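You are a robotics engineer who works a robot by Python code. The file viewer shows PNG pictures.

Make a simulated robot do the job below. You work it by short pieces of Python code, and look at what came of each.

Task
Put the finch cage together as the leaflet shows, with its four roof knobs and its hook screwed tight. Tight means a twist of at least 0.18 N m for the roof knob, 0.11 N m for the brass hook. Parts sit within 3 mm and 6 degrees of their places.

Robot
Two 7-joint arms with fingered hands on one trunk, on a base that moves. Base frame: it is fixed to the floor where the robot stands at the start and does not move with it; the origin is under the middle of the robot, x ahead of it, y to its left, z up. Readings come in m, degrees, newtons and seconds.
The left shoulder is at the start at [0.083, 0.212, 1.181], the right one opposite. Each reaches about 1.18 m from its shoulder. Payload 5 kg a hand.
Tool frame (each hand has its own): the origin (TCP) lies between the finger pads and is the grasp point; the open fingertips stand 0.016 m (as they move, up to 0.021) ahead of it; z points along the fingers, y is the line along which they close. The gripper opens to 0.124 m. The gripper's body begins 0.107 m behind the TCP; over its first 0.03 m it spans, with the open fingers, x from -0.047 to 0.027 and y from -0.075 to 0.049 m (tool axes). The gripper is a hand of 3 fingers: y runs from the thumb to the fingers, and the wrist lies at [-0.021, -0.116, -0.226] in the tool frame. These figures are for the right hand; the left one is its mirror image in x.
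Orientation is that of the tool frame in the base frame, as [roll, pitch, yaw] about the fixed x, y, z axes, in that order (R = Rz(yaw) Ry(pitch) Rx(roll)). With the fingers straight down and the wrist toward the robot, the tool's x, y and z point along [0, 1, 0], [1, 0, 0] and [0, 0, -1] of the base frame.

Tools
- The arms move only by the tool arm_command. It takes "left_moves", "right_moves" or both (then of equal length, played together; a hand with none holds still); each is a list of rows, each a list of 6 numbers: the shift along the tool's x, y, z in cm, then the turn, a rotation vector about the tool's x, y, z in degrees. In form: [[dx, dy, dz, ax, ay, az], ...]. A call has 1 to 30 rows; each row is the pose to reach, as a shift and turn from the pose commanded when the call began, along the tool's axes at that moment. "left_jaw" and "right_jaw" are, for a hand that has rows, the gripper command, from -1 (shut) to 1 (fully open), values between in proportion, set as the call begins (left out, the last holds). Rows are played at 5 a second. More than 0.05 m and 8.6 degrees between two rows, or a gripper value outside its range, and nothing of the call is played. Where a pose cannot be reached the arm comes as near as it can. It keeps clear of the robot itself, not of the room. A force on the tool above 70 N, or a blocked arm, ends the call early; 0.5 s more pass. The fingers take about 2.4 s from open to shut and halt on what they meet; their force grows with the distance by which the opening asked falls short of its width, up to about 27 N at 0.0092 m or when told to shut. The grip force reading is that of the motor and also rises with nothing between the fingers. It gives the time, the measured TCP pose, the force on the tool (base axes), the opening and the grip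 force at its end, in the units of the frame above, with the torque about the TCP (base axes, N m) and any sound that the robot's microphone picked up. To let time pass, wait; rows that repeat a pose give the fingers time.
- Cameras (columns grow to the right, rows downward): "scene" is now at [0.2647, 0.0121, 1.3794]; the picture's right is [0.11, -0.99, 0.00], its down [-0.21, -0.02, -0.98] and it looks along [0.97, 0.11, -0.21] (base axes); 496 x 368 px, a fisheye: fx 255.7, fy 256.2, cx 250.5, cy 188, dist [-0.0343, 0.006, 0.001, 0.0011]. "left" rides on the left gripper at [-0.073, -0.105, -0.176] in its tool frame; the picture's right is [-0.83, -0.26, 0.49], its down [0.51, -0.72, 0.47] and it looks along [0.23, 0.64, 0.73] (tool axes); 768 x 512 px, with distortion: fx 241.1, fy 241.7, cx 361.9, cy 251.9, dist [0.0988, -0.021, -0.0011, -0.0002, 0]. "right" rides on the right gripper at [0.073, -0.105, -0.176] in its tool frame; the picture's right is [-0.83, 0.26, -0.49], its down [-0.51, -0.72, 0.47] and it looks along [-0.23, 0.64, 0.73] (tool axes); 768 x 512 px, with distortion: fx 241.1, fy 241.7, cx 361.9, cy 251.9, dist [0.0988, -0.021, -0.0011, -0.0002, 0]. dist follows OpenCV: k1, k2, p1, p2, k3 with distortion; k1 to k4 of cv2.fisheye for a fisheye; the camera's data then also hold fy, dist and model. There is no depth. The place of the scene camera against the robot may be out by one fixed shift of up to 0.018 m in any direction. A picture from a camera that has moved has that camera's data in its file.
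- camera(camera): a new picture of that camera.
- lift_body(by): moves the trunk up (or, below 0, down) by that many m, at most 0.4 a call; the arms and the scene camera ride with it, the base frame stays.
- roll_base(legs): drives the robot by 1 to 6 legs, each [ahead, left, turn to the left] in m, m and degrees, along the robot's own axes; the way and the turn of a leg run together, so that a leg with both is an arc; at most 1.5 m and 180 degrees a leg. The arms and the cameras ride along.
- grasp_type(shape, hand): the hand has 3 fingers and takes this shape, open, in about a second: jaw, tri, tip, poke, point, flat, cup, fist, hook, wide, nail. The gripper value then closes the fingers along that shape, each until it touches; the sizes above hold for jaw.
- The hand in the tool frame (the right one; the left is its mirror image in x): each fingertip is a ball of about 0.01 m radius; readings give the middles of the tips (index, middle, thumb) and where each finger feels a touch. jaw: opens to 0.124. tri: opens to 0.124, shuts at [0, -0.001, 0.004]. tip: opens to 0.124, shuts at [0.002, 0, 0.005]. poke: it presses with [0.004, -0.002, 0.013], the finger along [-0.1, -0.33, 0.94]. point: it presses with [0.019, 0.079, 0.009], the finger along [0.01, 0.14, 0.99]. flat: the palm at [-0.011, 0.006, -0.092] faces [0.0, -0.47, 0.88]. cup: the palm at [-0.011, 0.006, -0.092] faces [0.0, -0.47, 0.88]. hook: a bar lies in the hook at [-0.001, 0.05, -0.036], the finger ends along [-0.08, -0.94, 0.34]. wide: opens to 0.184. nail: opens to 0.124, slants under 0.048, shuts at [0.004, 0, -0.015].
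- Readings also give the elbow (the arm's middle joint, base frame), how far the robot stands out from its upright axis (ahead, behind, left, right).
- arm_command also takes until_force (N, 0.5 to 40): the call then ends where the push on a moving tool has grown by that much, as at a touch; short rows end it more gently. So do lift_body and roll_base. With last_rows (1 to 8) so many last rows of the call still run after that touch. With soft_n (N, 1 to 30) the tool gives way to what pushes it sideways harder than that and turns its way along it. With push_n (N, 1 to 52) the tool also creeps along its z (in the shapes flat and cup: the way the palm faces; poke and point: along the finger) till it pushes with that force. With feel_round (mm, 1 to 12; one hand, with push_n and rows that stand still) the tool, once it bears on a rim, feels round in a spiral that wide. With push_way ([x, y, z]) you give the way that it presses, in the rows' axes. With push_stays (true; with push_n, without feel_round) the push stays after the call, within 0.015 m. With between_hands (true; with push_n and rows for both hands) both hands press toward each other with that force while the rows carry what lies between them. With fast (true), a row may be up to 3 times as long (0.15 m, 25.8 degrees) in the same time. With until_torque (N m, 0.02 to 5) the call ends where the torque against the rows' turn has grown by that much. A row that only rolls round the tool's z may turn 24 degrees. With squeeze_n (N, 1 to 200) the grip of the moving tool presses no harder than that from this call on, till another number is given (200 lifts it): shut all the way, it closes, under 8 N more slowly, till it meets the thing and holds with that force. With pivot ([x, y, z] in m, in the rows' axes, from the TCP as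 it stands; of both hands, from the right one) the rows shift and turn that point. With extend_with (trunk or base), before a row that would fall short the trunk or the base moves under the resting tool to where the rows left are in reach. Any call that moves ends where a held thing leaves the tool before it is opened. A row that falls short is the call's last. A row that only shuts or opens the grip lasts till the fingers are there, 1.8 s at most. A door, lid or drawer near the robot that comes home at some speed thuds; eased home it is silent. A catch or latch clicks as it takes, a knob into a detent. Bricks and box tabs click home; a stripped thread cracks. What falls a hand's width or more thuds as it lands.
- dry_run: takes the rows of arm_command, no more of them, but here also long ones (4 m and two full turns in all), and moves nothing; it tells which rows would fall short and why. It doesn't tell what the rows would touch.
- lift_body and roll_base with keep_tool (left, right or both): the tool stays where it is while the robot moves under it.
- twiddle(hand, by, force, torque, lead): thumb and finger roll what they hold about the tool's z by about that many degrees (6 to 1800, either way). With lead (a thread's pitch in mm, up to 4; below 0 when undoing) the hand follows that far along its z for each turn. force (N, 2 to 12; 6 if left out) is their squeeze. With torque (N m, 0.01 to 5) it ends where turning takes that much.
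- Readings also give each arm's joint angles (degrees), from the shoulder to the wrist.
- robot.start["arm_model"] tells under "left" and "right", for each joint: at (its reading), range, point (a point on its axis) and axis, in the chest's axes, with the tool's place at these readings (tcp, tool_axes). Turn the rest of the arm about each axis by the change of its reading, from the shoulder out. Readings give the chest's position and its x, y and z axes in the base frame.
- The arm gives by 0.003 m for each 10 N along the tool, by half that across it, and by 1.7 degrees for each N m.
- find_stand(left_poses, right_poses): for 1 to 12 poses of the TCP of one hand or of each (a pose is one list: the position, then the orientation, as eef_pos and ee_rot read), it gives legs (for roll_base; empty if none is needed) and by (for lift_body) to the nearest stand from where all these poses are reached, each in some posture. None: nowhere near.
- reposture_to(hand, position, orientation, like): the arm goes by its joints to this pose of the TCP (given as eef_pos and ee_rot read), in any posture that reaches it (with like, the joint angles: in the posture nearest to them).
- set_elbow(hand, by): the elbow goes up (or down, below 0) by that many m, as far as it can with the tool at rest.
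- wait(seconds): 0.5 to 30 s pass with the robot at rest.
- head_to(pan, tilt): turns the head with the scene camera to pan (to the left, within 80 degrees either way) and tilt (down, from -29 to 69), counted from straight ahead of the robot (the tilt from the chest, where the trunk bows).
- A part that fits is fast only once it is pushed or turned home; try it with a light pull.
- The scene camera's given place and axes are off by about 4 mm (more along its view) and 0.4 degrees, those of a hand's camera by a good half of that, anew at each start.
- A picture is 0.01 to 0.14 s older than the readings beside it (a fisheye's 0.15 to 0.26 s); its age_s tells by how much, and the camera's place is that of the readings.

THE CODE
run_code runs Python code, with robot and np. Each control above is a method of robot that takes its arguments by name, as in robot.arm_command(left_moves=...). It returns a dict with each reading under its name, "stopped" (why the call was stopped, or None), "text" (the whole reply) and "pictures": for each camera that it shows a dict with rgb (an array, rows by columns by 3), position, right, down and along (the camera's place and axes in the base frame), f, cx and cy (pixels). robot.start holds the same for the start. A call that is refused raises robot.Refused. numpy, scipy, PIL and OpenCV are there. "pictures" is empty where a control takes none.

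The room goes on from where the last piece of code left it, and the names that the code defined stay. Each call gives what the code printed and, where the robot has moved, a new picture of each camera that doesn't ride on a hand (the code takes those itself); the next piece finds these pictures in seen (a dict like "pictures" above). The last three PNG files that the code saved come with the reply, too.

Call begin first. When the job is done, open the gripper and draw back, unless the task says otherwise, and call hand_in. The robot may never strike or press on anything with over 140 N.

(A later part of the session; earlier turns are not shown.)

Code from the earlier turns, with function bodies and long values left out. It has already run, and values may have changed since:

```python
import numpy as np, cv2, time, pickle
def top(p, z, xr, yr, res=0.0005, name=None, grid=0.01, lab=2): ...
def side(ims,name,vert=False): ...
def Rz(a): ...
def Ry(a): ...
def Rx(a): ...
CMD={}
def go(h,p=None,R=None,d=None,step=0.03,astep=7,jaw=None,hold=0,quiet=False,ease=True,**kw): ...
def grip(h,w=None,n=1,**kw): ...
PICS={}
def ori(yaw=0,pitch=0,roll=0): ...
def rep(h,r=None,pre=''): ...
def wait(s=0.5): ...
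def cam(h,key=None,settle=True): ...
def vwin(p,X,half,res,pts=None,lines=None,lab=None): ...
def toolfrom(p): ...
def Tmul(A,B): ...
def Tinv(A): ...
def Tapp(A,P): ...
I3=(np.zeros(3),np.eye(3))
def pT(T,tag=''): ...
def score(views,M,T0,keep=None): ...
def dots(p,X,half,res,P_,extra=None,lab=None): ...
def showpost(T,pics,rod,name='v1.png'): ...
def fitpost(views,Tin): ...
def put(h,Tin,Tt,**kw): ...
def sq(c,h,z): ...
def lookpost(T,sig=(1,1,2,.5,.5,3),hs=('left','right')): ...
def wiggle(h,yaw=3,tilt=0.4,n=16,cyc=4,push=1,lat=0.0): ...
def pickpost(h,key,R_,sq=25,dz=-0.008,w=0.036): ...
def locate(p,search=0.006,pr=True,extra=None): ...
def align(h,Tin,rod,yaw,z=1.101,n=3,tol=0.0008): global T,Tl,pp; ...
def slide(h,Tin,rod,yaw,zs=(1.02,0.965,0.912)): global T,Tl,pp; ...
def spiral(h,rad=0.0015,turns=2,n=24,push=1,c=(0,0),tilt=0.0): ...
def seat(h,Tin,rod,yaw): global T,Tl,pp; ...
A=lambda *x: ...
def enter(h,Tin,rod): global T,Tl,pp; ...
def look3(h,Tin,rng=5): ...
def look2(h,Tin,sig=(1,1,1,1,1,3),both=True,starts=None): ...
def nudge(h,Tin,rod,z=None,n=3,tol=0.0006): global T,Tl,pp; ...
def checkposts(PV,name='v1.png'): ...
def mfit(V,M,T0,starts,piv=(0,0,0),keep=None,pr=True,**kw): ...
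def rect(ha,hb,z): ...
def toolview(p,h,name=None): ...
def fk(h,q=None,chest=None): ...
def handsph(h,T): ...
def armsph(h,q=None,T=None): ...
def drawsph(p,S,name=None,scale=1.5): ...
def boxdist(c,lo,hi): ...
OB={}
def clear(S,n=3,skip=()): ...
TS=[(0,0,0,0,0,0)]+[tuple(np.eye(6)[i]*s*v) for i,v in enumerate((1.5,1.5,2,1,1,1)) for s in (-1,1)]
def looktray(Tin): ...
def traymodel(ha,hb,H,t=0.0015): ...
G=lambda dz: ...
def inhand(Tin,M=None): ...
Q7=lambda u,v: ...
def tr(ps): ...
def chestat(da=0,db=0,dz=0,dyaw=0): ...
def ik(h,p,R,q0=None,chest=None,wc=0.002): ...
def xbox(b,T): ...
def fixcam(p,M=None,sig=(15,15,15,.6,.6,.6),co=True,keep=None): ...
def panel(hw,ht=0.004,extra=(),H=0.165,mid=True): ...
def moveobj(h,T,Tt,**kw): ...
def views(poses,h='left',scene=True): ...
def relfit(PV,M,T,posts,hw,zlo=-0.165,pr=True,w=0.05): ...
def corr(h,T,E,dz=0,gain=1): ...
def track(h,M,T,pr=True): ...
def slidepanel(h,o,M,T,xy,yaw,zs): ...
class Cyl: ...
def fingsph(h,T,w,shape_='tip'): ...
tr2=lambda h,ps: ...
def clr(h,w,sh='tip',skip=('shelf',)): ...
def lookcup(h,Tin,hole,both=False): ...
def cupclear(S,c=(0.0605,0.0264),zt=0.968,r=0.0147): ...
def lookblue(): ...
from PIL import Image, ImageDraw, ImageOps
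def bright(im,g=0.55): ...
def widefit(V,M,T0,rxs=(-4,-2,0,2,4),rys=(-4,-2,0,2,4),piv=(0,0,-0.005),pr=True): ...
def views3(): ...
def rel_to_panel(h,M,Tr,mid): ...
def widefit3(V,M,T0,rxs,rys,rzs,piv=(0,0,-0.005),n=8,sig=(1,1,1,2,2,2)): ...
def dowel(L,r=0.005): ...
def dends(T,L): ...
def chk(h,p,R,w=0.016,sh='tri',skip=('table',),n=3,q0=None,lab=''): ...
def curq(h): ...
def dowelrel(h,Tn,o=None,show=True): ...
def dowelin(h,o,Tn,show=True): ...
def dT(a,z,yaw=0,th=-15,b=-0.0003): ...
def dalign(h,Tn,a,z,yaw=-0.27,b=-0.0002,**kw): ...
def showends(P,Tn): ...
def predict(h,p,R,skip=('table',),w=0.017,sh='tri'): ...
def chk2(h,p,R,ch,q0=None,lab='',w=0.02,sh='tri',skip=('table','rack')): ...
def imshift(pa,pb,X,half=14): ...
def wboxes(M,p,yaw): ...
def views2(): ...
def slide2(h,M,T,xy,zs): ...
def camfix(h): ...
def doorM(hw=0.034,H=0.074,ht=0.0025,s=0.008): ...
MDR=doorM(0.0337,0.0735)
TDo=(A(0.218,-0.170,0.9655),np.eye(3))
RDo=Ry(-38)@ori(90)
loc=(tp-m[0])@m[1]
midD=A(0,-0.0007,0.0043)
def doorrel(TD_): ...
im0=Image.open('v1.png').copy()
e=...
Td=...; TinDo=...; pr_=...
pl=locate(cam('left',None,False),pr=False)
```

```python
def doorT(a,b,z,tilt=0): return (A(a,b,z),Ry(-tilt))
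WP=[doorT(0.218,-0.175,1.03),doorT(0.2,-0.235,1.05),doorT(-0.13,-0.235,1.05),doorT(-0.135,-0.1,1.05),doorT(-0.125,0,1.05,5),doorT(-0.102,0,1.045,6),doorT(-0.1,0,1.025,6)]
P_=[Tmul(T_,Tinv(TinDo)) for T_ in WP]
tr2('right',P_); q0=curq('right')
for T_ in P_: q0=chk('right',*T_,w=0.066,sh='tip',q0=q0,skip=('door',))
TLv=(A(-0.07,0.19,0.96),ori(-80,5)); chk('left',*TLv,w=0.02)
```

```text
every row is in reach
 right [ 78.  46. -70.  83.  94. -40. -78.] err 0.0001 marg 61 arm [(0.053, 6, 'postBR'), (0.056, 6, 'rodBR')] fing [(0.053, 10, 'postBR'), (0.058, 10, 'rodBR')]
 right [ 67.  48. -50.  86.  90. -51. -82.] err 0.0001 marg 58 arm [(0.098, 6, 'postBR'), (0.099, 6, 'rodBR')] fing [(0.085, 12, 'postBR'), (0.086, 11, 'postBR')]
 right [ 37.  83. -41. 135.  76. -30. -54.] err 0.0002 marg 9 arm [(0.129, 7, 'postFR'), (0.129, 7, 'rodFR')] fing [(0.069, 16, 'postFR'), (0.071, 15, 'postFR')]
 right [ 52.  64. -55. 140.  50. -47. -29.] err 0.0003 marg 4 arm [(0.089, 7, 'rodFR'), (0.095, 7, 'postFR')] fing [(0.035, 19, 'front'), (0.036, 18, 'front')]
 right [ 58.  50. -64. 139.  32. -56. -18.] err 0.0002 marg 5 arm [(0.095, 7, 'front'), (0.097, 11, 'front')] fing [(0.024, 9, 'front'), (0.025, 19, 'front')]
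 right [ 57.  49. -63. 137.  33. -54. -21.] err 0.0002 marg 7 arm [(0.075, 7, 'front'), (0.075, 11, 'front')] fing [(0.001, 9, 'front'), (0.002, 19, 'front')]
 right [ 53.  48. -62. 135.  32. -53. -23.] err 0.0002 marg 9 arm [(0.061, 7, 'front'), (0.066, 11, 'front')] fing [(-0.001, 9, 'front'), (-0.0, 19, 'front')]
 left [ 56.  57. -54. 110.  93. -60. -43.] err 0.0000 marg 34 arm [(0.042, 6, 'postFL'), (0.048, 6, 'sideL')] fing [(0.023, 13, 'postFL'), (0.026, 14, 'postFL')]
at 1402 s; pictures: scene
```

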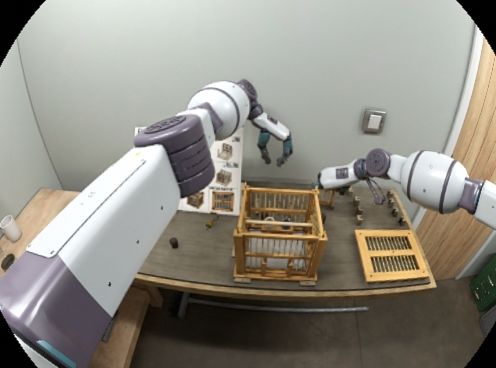

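```python
go('left',A(0.22,0.03,1.16),ori(-88,3),quiet=True)
go('left',A(-0.07,0.2,1.16),TLv[1],quiet=True); go('left',*TLv,step=0.025,until_force=4,quiet=True)
for T_ in P_[:5]: go('right',*T_,step=0.02,astep=3,quiet=True)
rep('right',wait(0.5))
GU=[((-0.0134,s*0.0378-0.003,-0.165),(-0.004,s*0.0378+0.003,-0.0996)) for s in (-1,1)]+[((-0.0134,s*0.0321-0.0027,-0.165),(-0.0104,s*0.0321+0.0027,-0.0996)) for s in (-1,1)]+[((-0.004,s*0.0325-0.004,-0.16),(0.004,s*0.0325+0.004,-0.08)) for s in (-1,1)]+[((-0.0134,-0.036,-0.165),(-0.004,0.036,-0.1576))]
MF=panel(0.093,extra=GU)
TF=mfit([(PICS['g1'],I3),(PICS['g2'],I3)],MF,(A(-0.0853,0.0,1.0693),np.eye(3)),TS[:7],sig=(1,1,1,.3,.3,.3),piv=(0,0,-0.1)); pT(TF,'front')
def doorlook(Td,wide=False):
    PV=[camfix('left'),camfix('right')]; V=[(p,I3) for p in PV]
    Td=widefit3(V,MDR,Td,(-2,0,2),(-4,-2,0,2,4),(-2,0,2),piv=(0,0,-0.006),n=4,sig=(1.5,1.5,1.5,2,2,2))
    Tf=mfit(V,MF,TF,TS[:1],sig=(.5,.5,.5,.1,.1,.1),piv=(0,0,-0.1),pr=False,keep=lambda X:X[:,2]<-0.07); pT(Tf,'front')
    cs=np.array([Tapp(Tinv(Tf),Tapp(Td,(0,s*0.0337,-0.0735))) for s in (1,-1)])
    e=np.array([(cs[0,0]+0.0072),(cs[1,0]+0.0072),(cs[0,1]+cs[1,1])/2,cs[0,2]+0.0996,cs[1,2]+0.0996]); print('across L,R / along / above L,R',np.round(e*1000,2))
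    side([dots(p,A(-0.098,0,0.99),0.07,0.0002,np.vstack([MDR.pts(Td,p),MF.pts(Tf,p)])) for p in PV],'v1.png')
    return Td,Tf,e,PV
Td,Tf,e,PV=doorlook(WP[4])
```

```text
R t=1427 p=[-0.1282  0.      1.0469] o=[-43.5  -1.6  90.3] F=[ 1.   0.4 -0.3] T=[0.02 0.02 0.01] w=0.0623 g=6.0 elb=[-0.32 -0.56  1.26] |right_mean force: [-0.35, -0.07, -0.01] |right_touch: [[0.0002, 0.0328, 0.0051], None, [-0.0005, -0.0357, 0.0025]]
score 15.11 fit n [(663, 708), (680, 689)] med px 0.25 d [ 0.02  0.02 -0.01] [-0.    0.01  0.  ]
front [ -85.4    0.5 1069.4] [-0.13  0.13  0.03]
12.39 (0, 2, 0)  [-124.8   -0.6 1048.6] [ 0.61 -3.96  0.17]
12.37 (-2, 2, 0)  [-124.7   -0.4 1048.6] [ 0.39 -3.82  0.19]
12.31 (0, 2, 2)  [-124.7   -0.6 1048.8] [ 0.57 -3.67  0.43]
front [ -85.8   -0.2 1069.4] [-0.17 -0.27  0.11]
across L,R / along / above L,R [-27.24 -27.11   0.78   6.1    5.18]
at 1428 s; pictures: scene, v1.png
```

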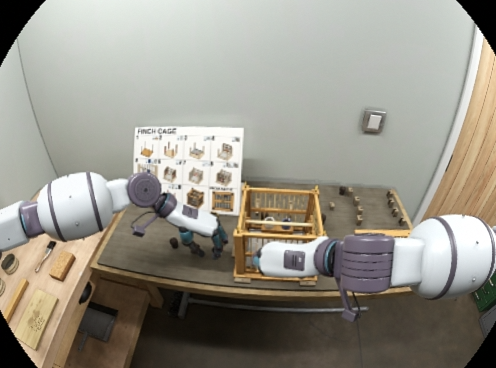

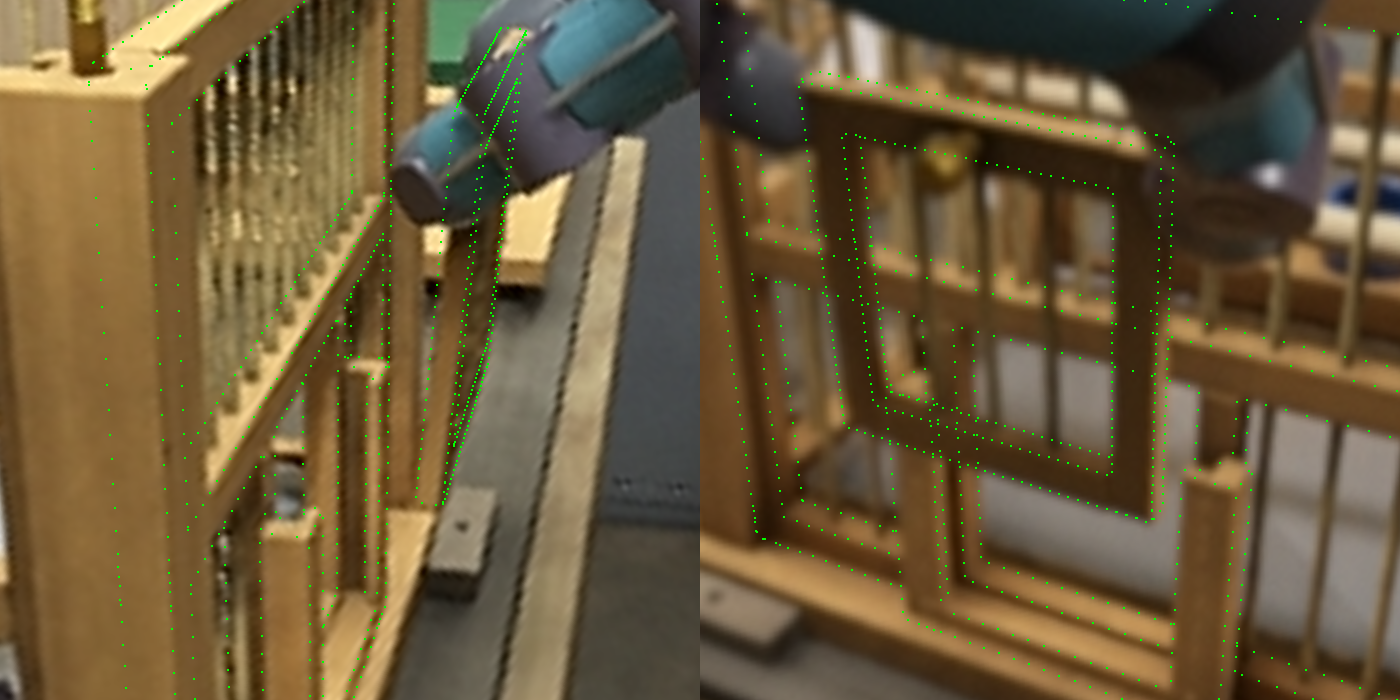

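```python
def doortarget(Tf,tilt,above,across=0.0):
    R=Tf[1]@Ry(-tilt); bc=Tapp(Tf,(-0.0072+across,0,-0.0996+above)); return (bc-R@A(0,0,-0.0735),R)
Tt=doortarget(Tf,6.5,0.005,-0.005); moveobj('right',Td,Tt,step=0.005,astep=1,until_force=2)
Td,Tf,e,PV=doorlook(Tt)
Tt=doortarget(Tf,6.5,0.003,0.0001); moveobj('right',Td,Tt,step=0.001,astep=0.5,until_force=1.5)
Td,Tf,e,PV=doorlook(Tt)
```

```text
R t=1430 p=[-0.1101  0.0003  1.0452] o=[-46.6  -0.8  90.6] F=[ 0.3 -0.2 -0.5] T=[-0.03  0.01 -0.02] w=0.0633 g=5.6 elb=[-0.32 -0.56  1.26] |right_touch: [[0.0012, 0.0326, 0.0055], None, [-0.0012, -0.0359, 0.0036]]
11.78 (0, 0, 0)  [-106.5    0.3 1045.9] [-0.77 -7.28 -0.26]
11.66 (0, 0, -2)  [-106.4    0.  1045.9] [-0.51 -7.31 -0.59]
10.67 (2, -4, 0)  [-106.9   -0.  1046.7] [  1.32 -11.18  -0.21]
front [ -85.8   -0.3 1069.5] [-0.14 -0.23  0.12]
across L,R / along / above L,R [-4.35 -4.91 -0.25  2.79  3.53]
R t=1433 p=[-0.1041 -0.0017  1.0462] o=[-46.2  -1.3  90.5] F=[ 0.   0.1 -0.4] T=[-0.02 -0.02  0.  ] w=0.0633 g=6.3 elb=[-0.32 -0.56  1.26] |right_touch: [[0.0003, 0.0331, 0.005], None, [0.0005, -0.0348, 0.0039]]
10.98 (0, 0, 0)  [-100.2   -1.5 1046.3] [ 0.97 -5.97  0.55]
10.94 (-2, 0, 0)  [-100.4   -1.4 1046.3] [ 0.69 -6.05  0.35]
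10.93 (0, 0, 2)  [-100.3   -1.6 1046.2] [ 1.06 -6.1   0.98]
front [ -86.1    0.  1069.5] [-0.19 -0.32  0.06]
across L,R / along / above L,R [-0.21  0.47  0.05  3.99  2.64]
at 1434 s; pictures: scene, v1.png
```

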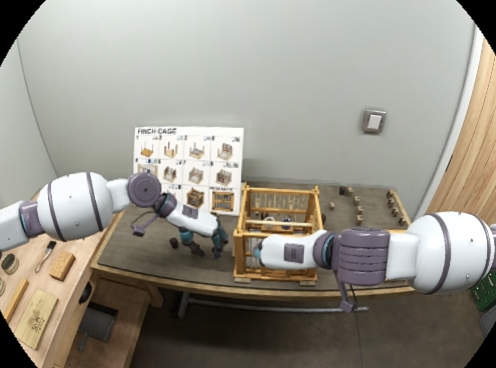

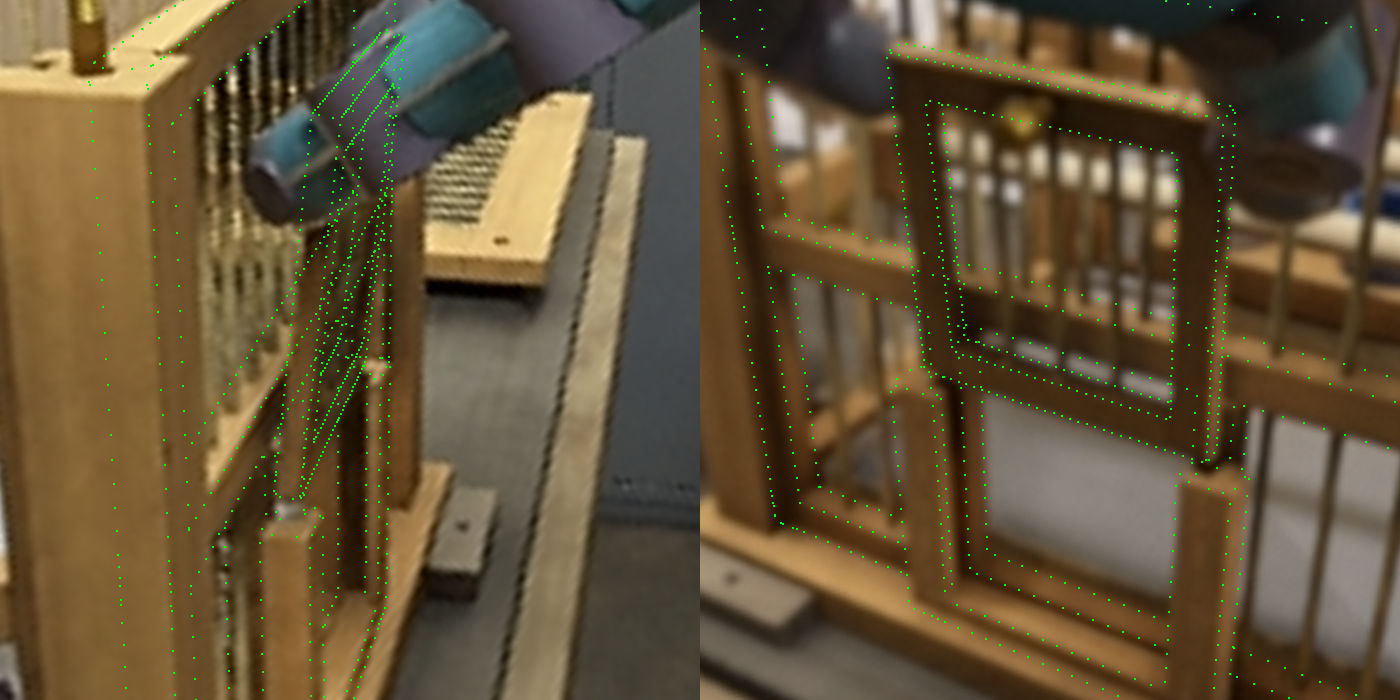

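```python
p0=CMD['right'][0].copy()
r=go('right',d=[0.0004,0.0002,-0.010],step=0.0007,until_force=1.0,filt=0,ease=False)
Td,Tf,e,PV=doorlook((Td[0]+CMD['right'][0]-p0,Td[1]))
```

```text
R t=1436 p=[-0.1046 -0.      1.0429] o=[-46.2  -1.3  90.5] F=[-0.1  0.3 -0.1] T=[0.   0.03 0.  ] w=0.0634 g=6.0 elb=[-0.32 -0.55  1.26] STOP:stopped in row 7 (right hand): the force on the tool changed by as much as was asked; the commanded pose now lies on the row's line, as far along as the tool got |right_touch: [[0.0003, 0.033, 0.0052], None, [-0.0001, -0.0352, 0.0044]] |stopped in row 7 (right hand): the force on the tool changed by as much as was asked; the commanded pose now lies on the row's line, as far along as the tool got
11.42 (0, 0, -2)  [-101.2   -0.9 1043.9] [ 0.65 -6.   -0.88]
11.41 (0, -2, 0)  [-100.6   -0.8 1043.4] [ 1.06 -6.3   0.36]
11.4 (-2, 0, -2)  [-101.3   -0.8 1043.9] [ 0.51 -6.01 -0.93]
front [ -86.     0.1 1069.4] [-0.14 -0.31  0.13]
across L,R / along / above L,R [-0.26 -1.37 -0.03  1.49  0.57]
at 1437 s; pictures: scene, v1.png
```

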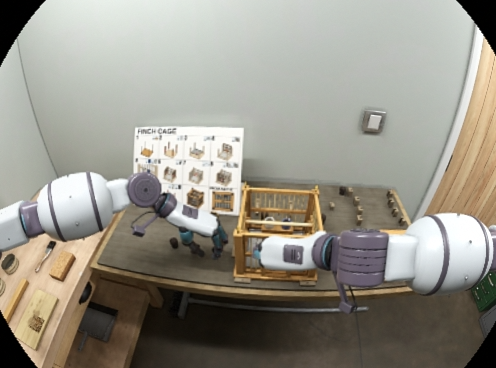

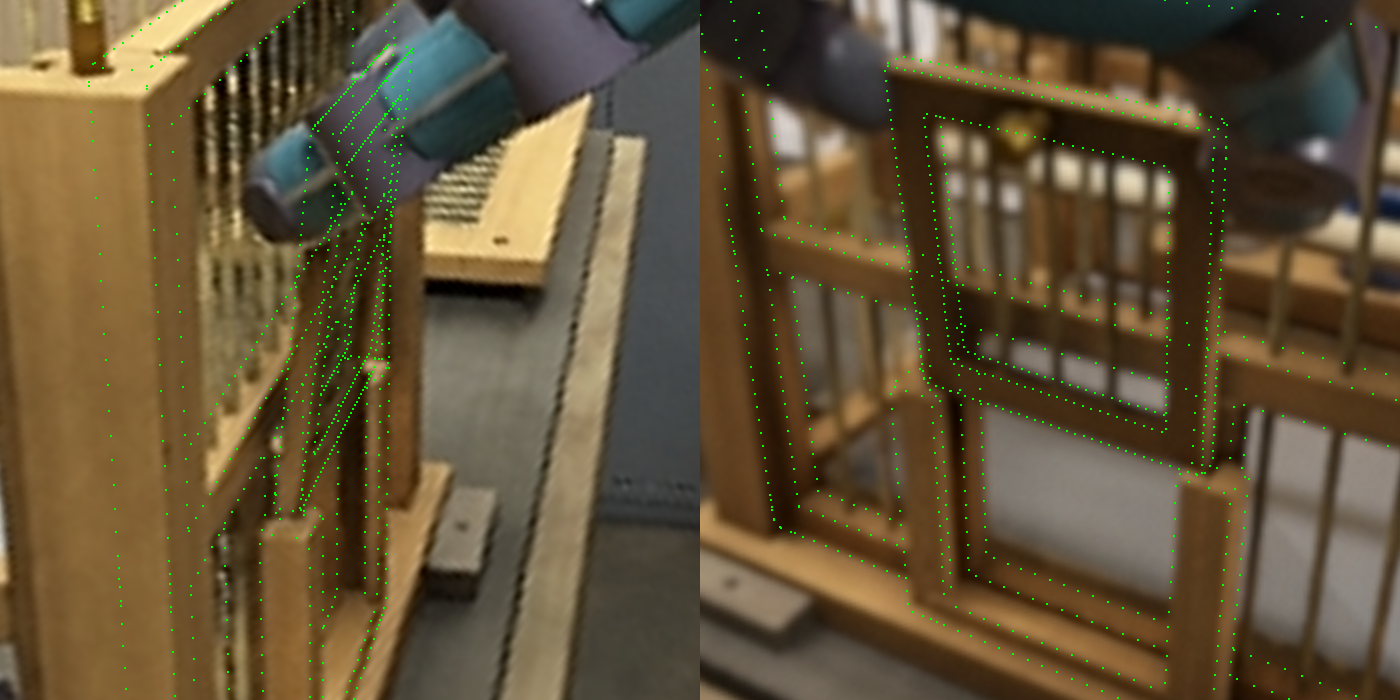

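```python
go('right',d=[0,0,0.002],filt=0,quiet=True)
Td=(Td[0]+[0,0,0.002],Td[1])
piv=Tapp(Td,(0,0,-0.006)); Rr=Rz(0.7)@Ry(-1.3)@Rx(-0.5); Tt=(piv+Rr@(Td[0]-piv)+[0.0002,0.0006,0],Rr@Td[1])
moveobj('right',Td,Tt,astep=0.5,step=0.001,hold=1)
Td,Tf,e,PV=doorlook(Tt)
```

```text
R t=1439 p=[-0.1051 -0.0004  1.0441] o=[-47.2  -0.8  91.4] F=[ 0.5 -0.4  0. ] T=[ 0.    0.   -0.04] w=0.0633 g=6.0 elb=[-0.32 -0.56  1.26] |right_touch: [[-0.0006, 0.0332, 0.0054], None, [0.0, -0.0354, 0.0045]]
12.08 (0, 2, 2)  [-101.5   -0.6 1045.1] [ 0.42 -6.44  0.85]
12.06 (0, 2, 0)  [-101.3   -0.7 1045.2] [ 0.31 -5.92  0.11]
11.79 (0, 2, -2)  [-101.1   -0.8 1045.2] [ 0.24 -5.75 -0.99]
front [ -85.9    0.  1069.5] [-0.13 -0.29  0.1 ]
across L,R / along / above L,R [-1.13 -0.2   0.29  2.59  1.94]
at 1440 s; pictures: scene, v1.png
```

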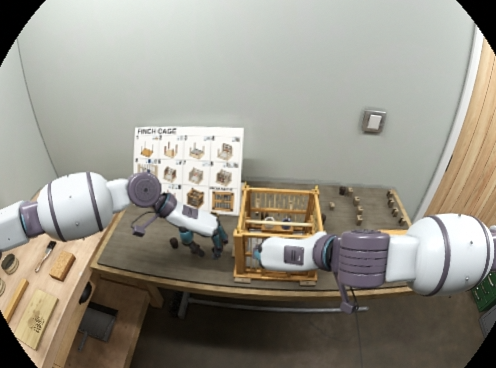

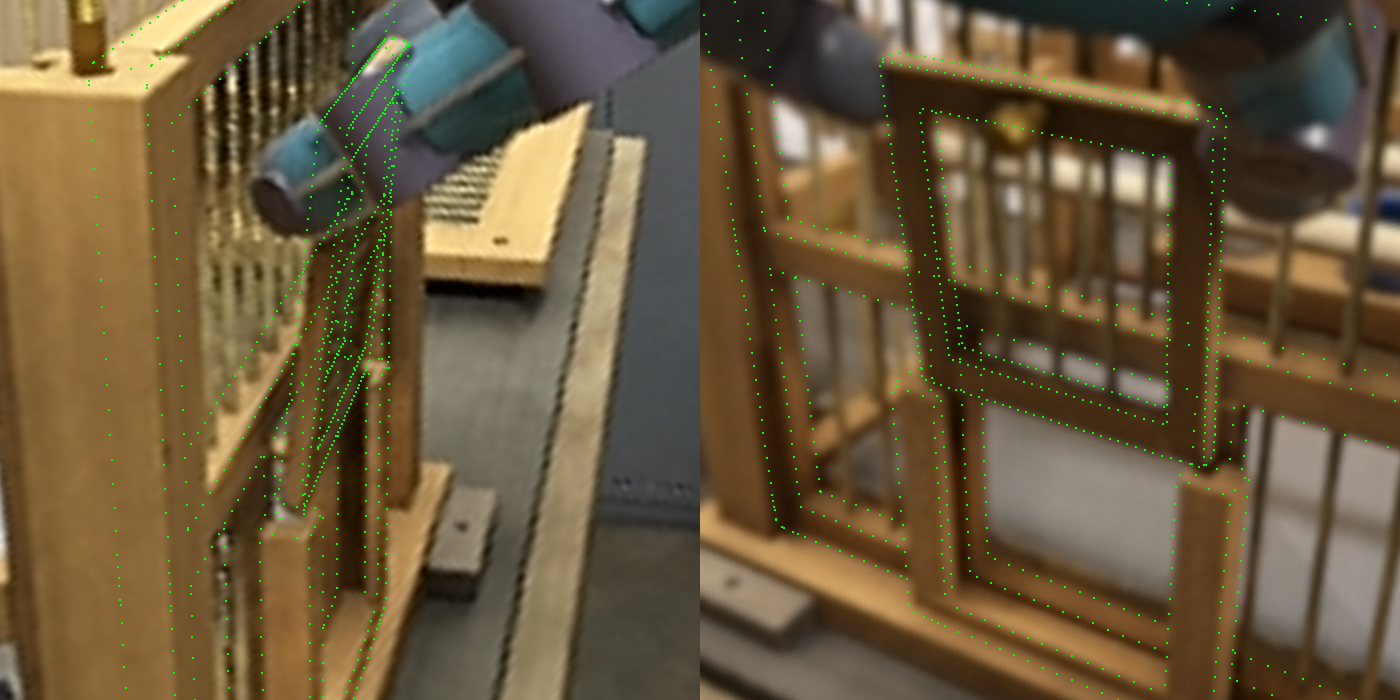

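```python
piv=Tapp(Td,(0,0,-0.006)); Rr=Rz(-0.6)@Ry(-2.5); Tt=(piv+Rr@(Td[0]-piv)+[0.0004,-0.0002,0],Rr@Td[1])
moveobj('right',Td,Tt,astep=0.5,step=0.001,hold=1)
Td,Tf,e,PV=doorlook(Td)
```

```text
R t=1442 p=[-0.1046 -0.0005  1.0444] o=[-49.9  -1.1  91.1] F=[-0.2 -0.3  0.6] T=[ 0.01 -0.   -0.03] w=0.0633 g=6.5 elb=[-0.32 -0.56  1.25] |right_touch: [[-0.0002, 0.0326, 0.0051], None, [0.0003, -0.035, 0.0034]]
11.97 (0, 0, 2)  [-101.2   -0.9 1045.5] [ 0.77 -6.45  1.  ]
11.92 (0, 0, 0)  [-101.1   -0.9 1045.5] [ 0.83 -6.34  0.56]
11.89 (-2, 0, 0)  [-101.3   -0.8 1045.5] [ 0.61 -6.4   0.68]
front [ -85.9    0.1 1069.5] [-0.15 -0.25  0.11]
across L,R / along / above L,R [-0.9   0.24  0.42  3.13  2.05]
at 1443 s; pictures: scene, v1.png
```

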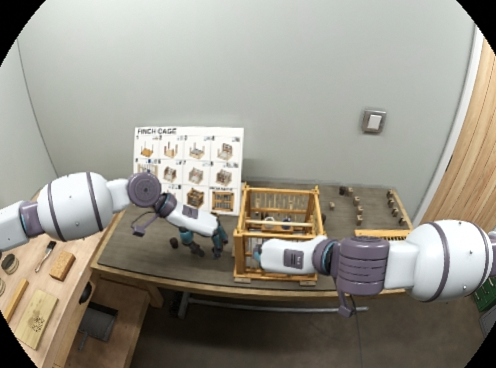

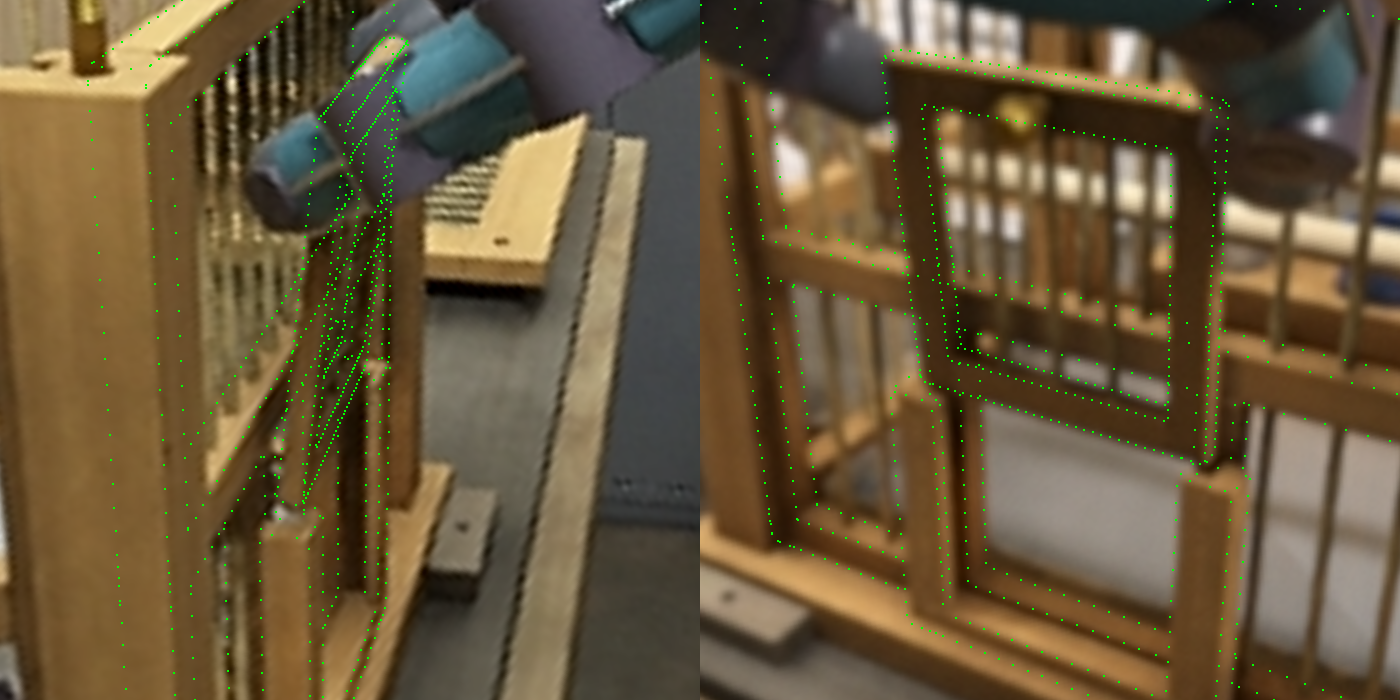

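```python
piv=Tapp(Td,(0,0,-0.006)); Rr=Rz(-1.3)@Ry(-0.8); Tt=(piv+Rr@(Td[0]-piv)+[0.0002,-0.0002,0],Rr@Td[1])
moveobj('right',Td,Tt,astep=0.5,step=0.001,hold=1)
Td,Tf,e,PV=doorlook((Td[0],Rz(-1)@Td[1]))
```

```text
R t=1444 p=[-0.1042  0.0003  1.0449] o=[-50.7  -0.8  89.6] F=[-0.1  0.2 -0.3] T=[ 0.01 -0.02 -0.01] w=0.0633 g=6.3 elb=[-0.32 -0.56  1.25] |right_touch: [[-0.0003, 0.0331, 0.0054], None, [-0.0004, -0.0348, 0.0041]]
11.69 (-2, -2, 0)  [-100.9   -1.1 1045.9] [ 0.02 -6.94 -0.28]
11.67 (-2, -2, -2)  [-100.7   -1.  1045.8] [-0.1  -6.87 -0.72]
11.67 (-2, 0, 0)  [-101.1   -1.2 1046.1] [-0.01 -6.86 -0.51]
front [ -86.    -0.  1069.5] [-0.11 -0.32  0.14]
across L,R / along / above L,R [ 0.92  0.42 -0.91  3.14  2.99]
at 1445 s; pictures: scene, v1.png
```

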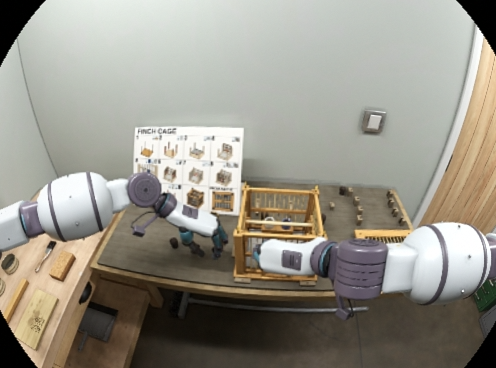

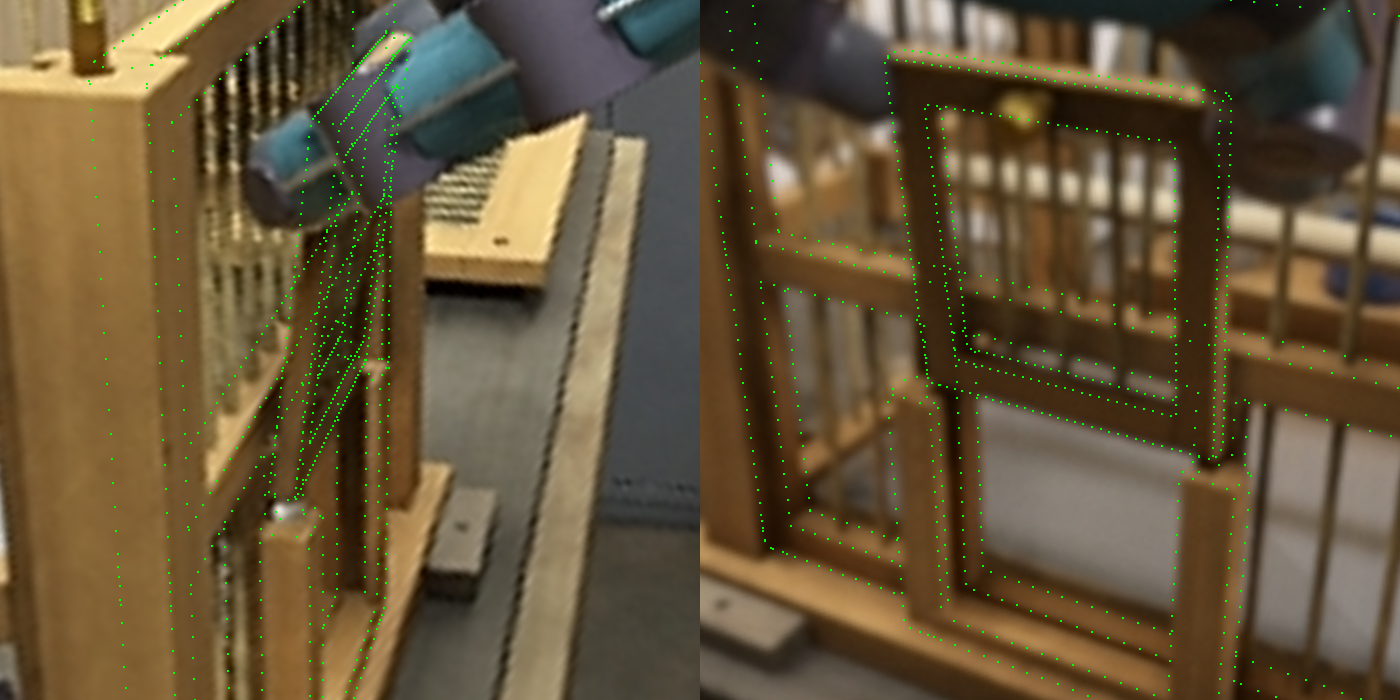

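```python
go('right',d=[0.0001,0.0007,-0.001],filt=0,quiet=True)
p0=CMD['right'][0].copy()
r=go('right',d=[0.0003,0.0,-0.010],step=0.0007,until_force=1.2,filt=0,ease=False)
Td,Tf,e,PV=doorlook((Td[0]+CMD['right'][0]-p0+[0,0.0007,-0.001],Td[1]))
```

```text
R t=1449 p=[-0.1033 -0.0016  1.0331] o=[-50.7  -0.6  89.6] F=[-0.4 -0.8  0.6] T=[-0.01  0.03 -0.01] w=0.0633 g=5.8 elb=[-0.32 -0.56  1.24] |right_touch: [[0.0005, 0.0332, 0.005], None, [-0.0001, -0.0354, 0.004]]
11.37 (0, 0, 0)  [-100.1   -1.1 1034.9] [ 0.6  -5.97 -0.51]
11.32 (0, 0, -2)  [-100.1   -1.  1034.8] [ 0.43 -6.02 -0.87]
11.27 (-2, 0, -2)  [-100.1   -0.9 1034.8] [ 0.26 -6.02 -0.98]
front [ -85.8    0.  1069.6] [-0.1  -0.23  0.11]
across L,R / along / above L,R [ 0.43 -0.22 -0.19 -7.76 -8.58]
at 1450 s; pictures: scene, v1.png
```

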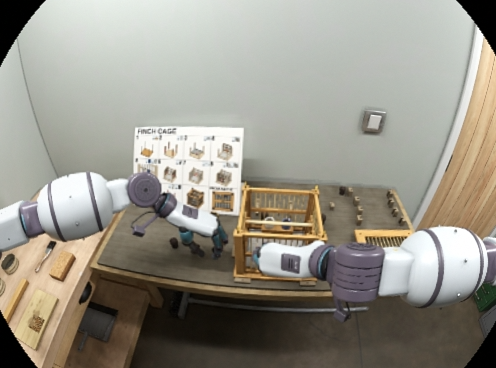

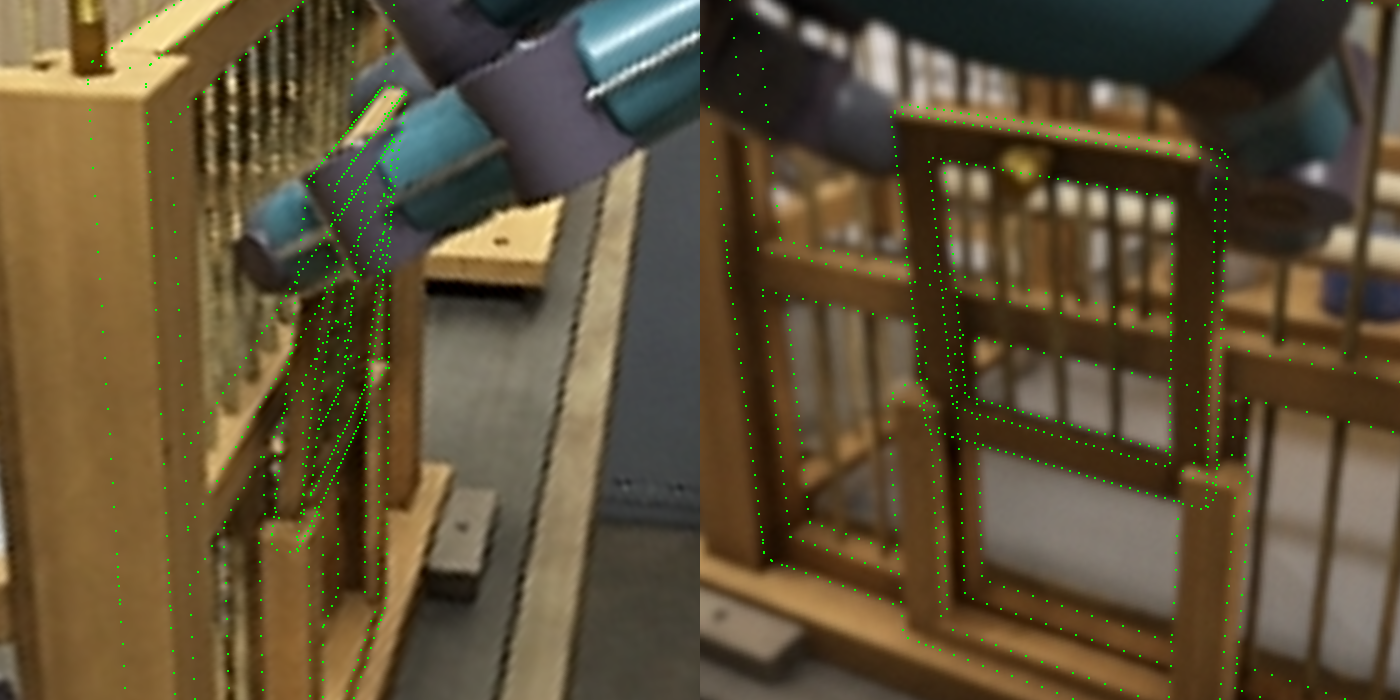

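```python
p0=CMD['right'][0].copy()
r=go('right',d=[0.002,0.0003,-0.010],step=0.0007,until_force=1.2,filt=0,ease=False)
Td,Tf,e,PV=doorlook((Td[0]+CMD['right'][0]-p0,Ry(1)@Td[1]))
```

```text
R t=1452 p=[-0.1032  0.0012  1.0287] o=[-50.7  -0.6  89.7] F=[0.6 0.  0.8] T=[-0.02  0.    0.09] w=0.0629 g=5.9 elb=[-0.32 -0.55  1.23] STOP:stopped in row 10 (right hand): the force on the tool changed by as much as was asked; the commanded pose now lies on the row's line, as far along as the tool got |right_touch: [[-0.0003, 0.0339, 0.0055], None, [-0.0013, -0.0343, 0.0028]] |stopped in row 10 (right hand): the force on the tool changed by as much as was asked; the commanded pose now lies on the row's line, as far along as the tool got
11.94 (0, -2, 2)  [ -98.9    0.4 1030.6] [ 0.21 -5.35  0.21]
11.8 (0, 0, 2)  [ -99.2    0.2 1030.9] [ 0.2  -5.16  0.21]
11.39 (-2, -2, 0)  [ -98.6   -0.7 1030. ] [-1.68 -5.7  -0.94]
front [ -86.1    0.3 1069.7] [ 0.08 -0.35  0.24]
across L,R / along / above L,R [  0.6    0.59   0.3  -12.51 -12.66]
at 1454 s; pictures: scene, v1.png
```

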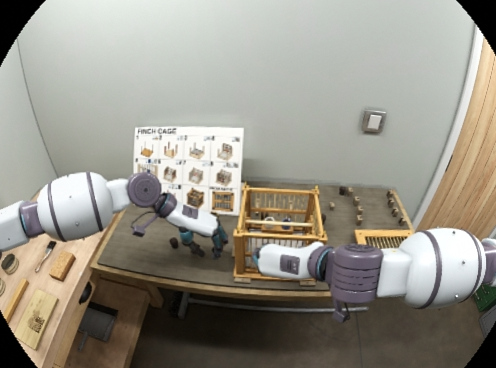

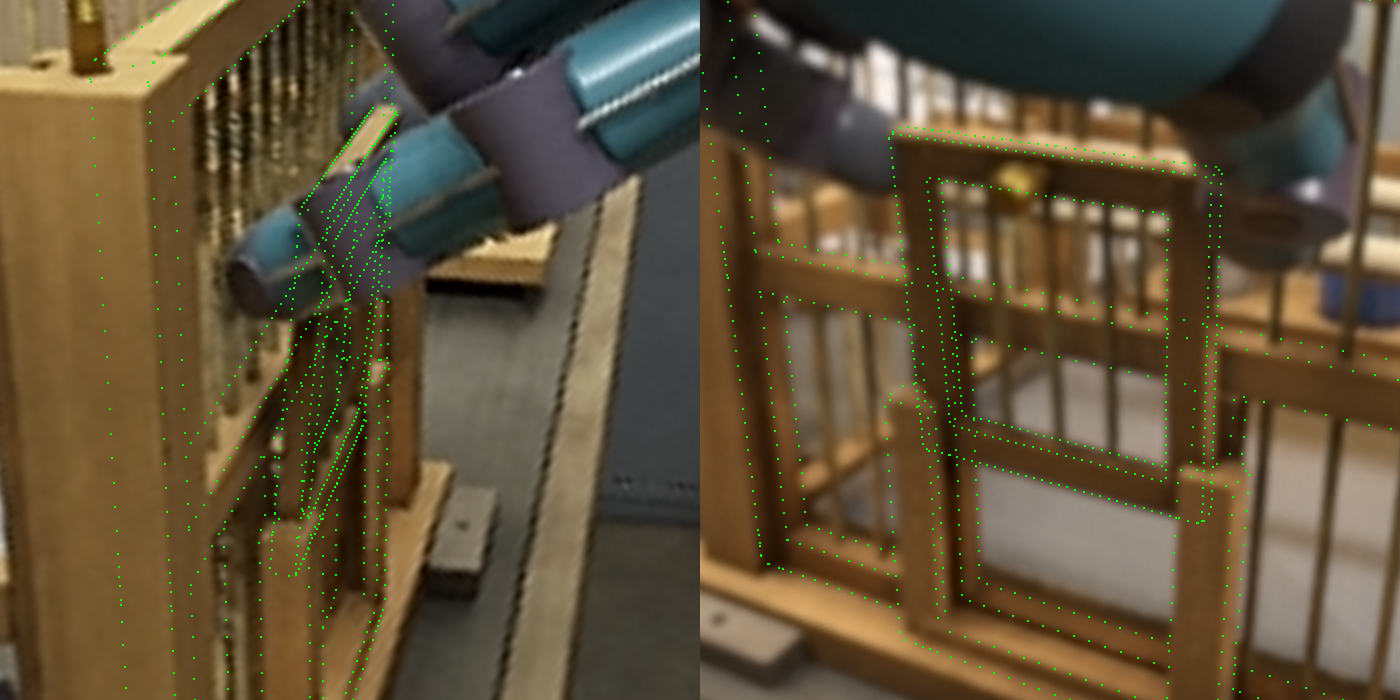

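```python
go('right',d=[-0.0006,0,0.0003],filt=0,quiet=True)
r=grip('right',0.074,3); print([l for l in r['text'].split('\n') if 'sound' in l or 'heard' in l])
go('right',d=[-0.02,0,0.004],step=0.003,until_force=3,quiet=True)
go('right',d=[-0.015,-0.02,0.03],step=0.01,quiet=True)
pl=camfix('left'); pr_=camfix('right')
side([vwin(p,A(-0.098,0,0.965),0.07,0.0002)[0] for p in (pl,pr_)],'v2.png')
Td,Tf,e,PV=doorlook((A(-0.0926,0,0.9852),np.eye(3)))
```

```text
R t=1456 p=[-0.1036  0.0005  1.0288] o=[-50.7  -0.6  89.6] F=[-0.4 -0.2  0.2] T=[ 0.02  0.01 -0.01] w=0.0729 g=0.0 elb=[-0.32 -0.55  1.23] |right_mean force: [0.17, 0.08, 0.06]
[]
12.75 (0, 4, 2)  [-91.7  -0.3 986.9] [0.2  5.18 0.84]
12.75 (0, 4, 0)  [-91.7  -0.3 986.7] [0.07 5.08 0.42]
12.7 (-2, 4, 2)  [-91.7  -0.3 986.8] [-0.13  5.19  0.74]
front [ -86.     0.  1069.6] [-0.1  -0.35  0.15]
across L,R / along / above L,R [ -6.52  -5.74   0.16 -56.06 -56.41]
at 1462 s; pictures: scene, v2.png, v1.png
```

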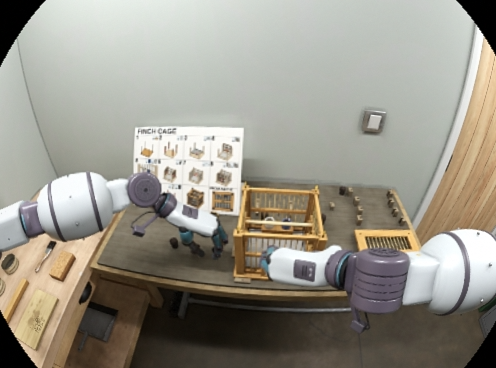

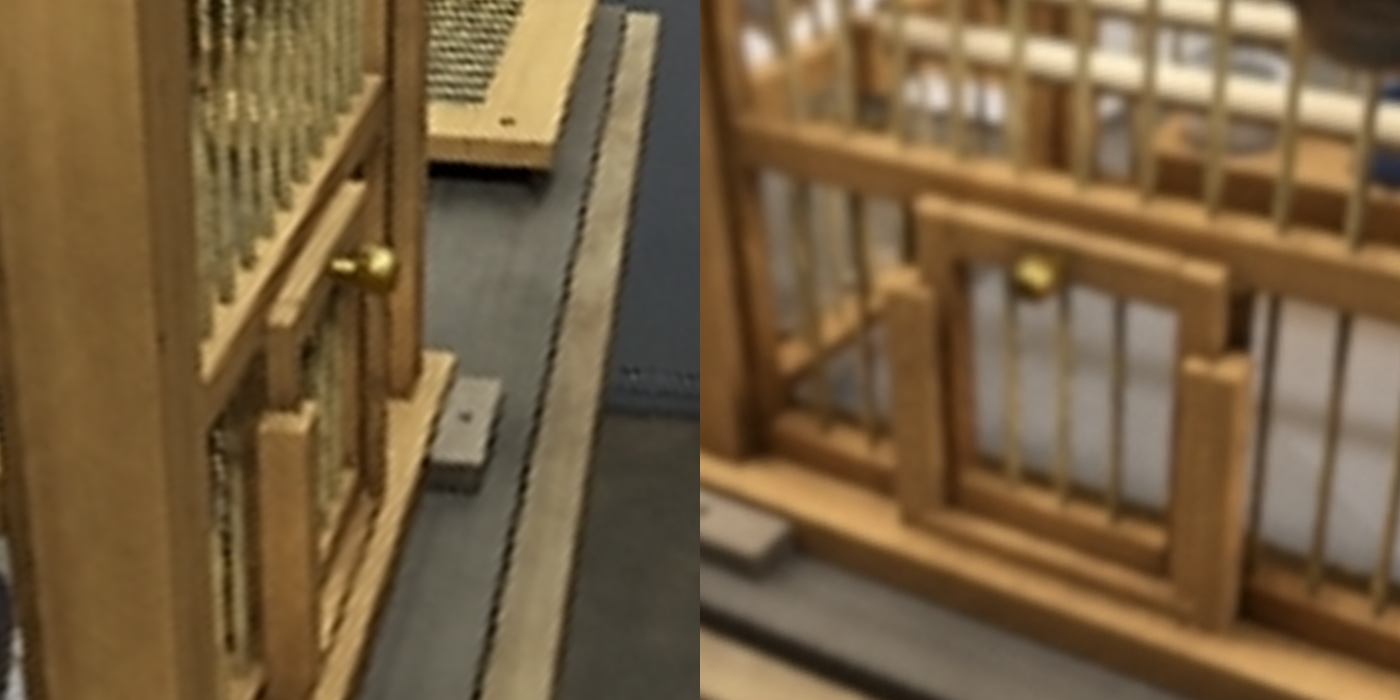

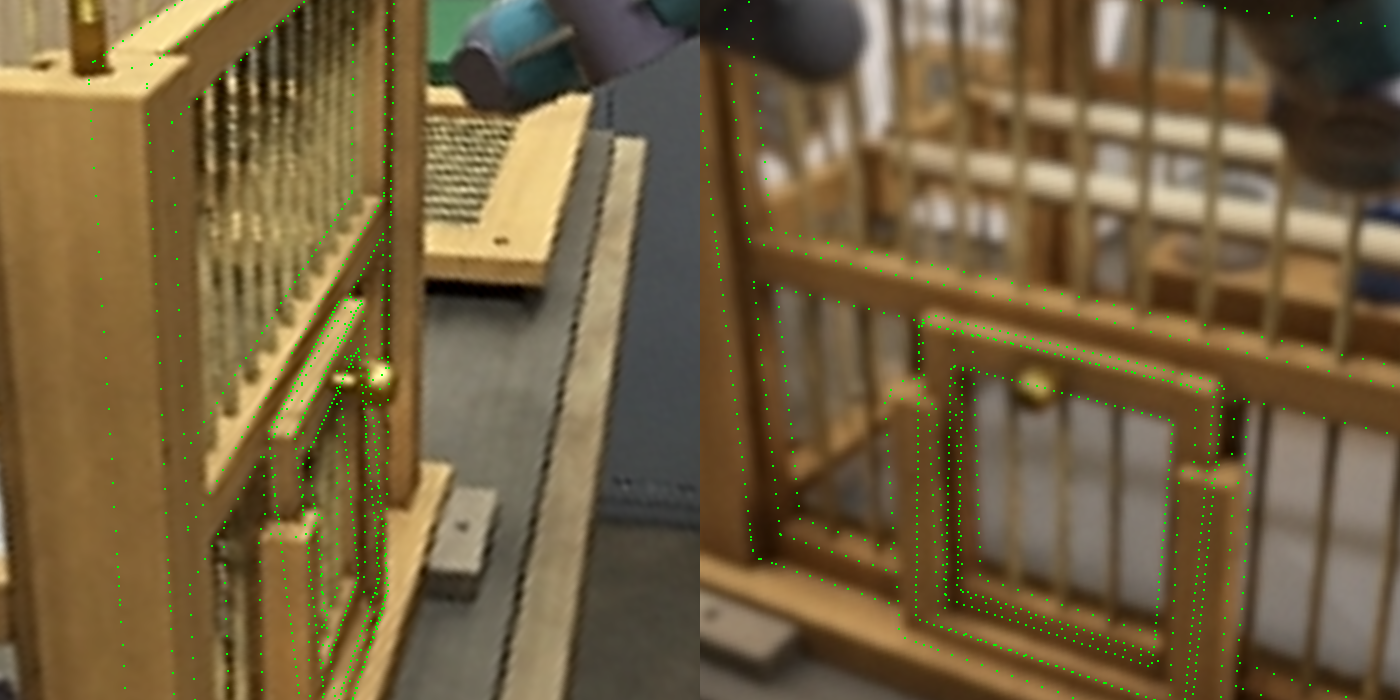

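```python
OB['doorin']=((-0.11,-0.035,0.91),(-0.089,0.035,0.987)); OB['door']=((0.205,-0.22,0.89),(0.232,-0.12,0.908))
go('right',A(-0.14,-0.2,1.1),Ry(-25)@ori(80),quiet=True)
T_=(A(0.0,-0.56,1.02),ori(70,15)); chk('right',*T_,w=0.07,sh='tip'); tr2('right',[T_])
go('right',A(-0.03,-0.5,1.1),ori(70,15),quiet=True); go('right',*T_,quiet=True)
go('left',d=[0,0.01,0.2],quiet=True)
TL_=[(A(-0.03,-0.05,1.17),ori(-70,10)),(A(0.02,-0.24,1.12),ori(-60,0))]
for T_ in TL_: chk('left',*T_,w=0.02)
tr2('left',TL_)
for T_ in TL_: go('left',*T_,quiet=True)
print(clr('left',0.02,'tri',skip=()))
r1=locate(cam('left')); r2=locate(cam('right',None,False)); PICS['r1'],PICS['r2']=r1,r2
side([vwin(p,A(-0.012,-0.385,0.91),0.17,0.00045)[0] for p in (r1,r2)],'v1.png')
top(r1,0.912,(-0.13,0.11),(-0.52,-0.25),0.0003,name='v2.png')
```

```text
right [ 55.  69. -41.  68. 126. -79. -84.] err 0.0004 marg 36 arm [(0.201, 6, 'roof'), (0.204, 7, 'roof')] fing [(0.104, 19, 'roof'), (0.107, 18, 'roof')]
every row is in reach
 left [ 87.  38. -69. 112.  82. -58.   1.] err 0.0000 marg 32 arm [(0.174, 6, 'rodFR'), (0.176, 11, 'front')] fing [(0.082, 19, 'rodFR'), (0.084, 18, 'rodFR')]
 left [ 94.  12. -81.  90.  71. -62.  19.] err 0.0000 marg 35 arm [(0.164, 11, 'rodBR'), (0.164, 11, 'sideR')] fing [(0.112, 6, 'sideR'), (0.113, 7, 'sideR')]
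every row is in reach
[(0.112, 29, 'sideR'), (0.114, 30, 'sideR'), (0.115, 31, 'sideR')]
loc left [('s2', 1.3), ('s4', 0.2), ('h1', 0.2), ('h3', 0.1)] [ 0.2  0.2 -0.4] [-0.19  0.    0.  ]
loc right [('h1', 0.3), ('h3', 0.1)] [-0.3  0.1  0. ] [-0.07 -0.13  0.09]
at 1476 s; pictures: scene, v1.png, v2.png
```

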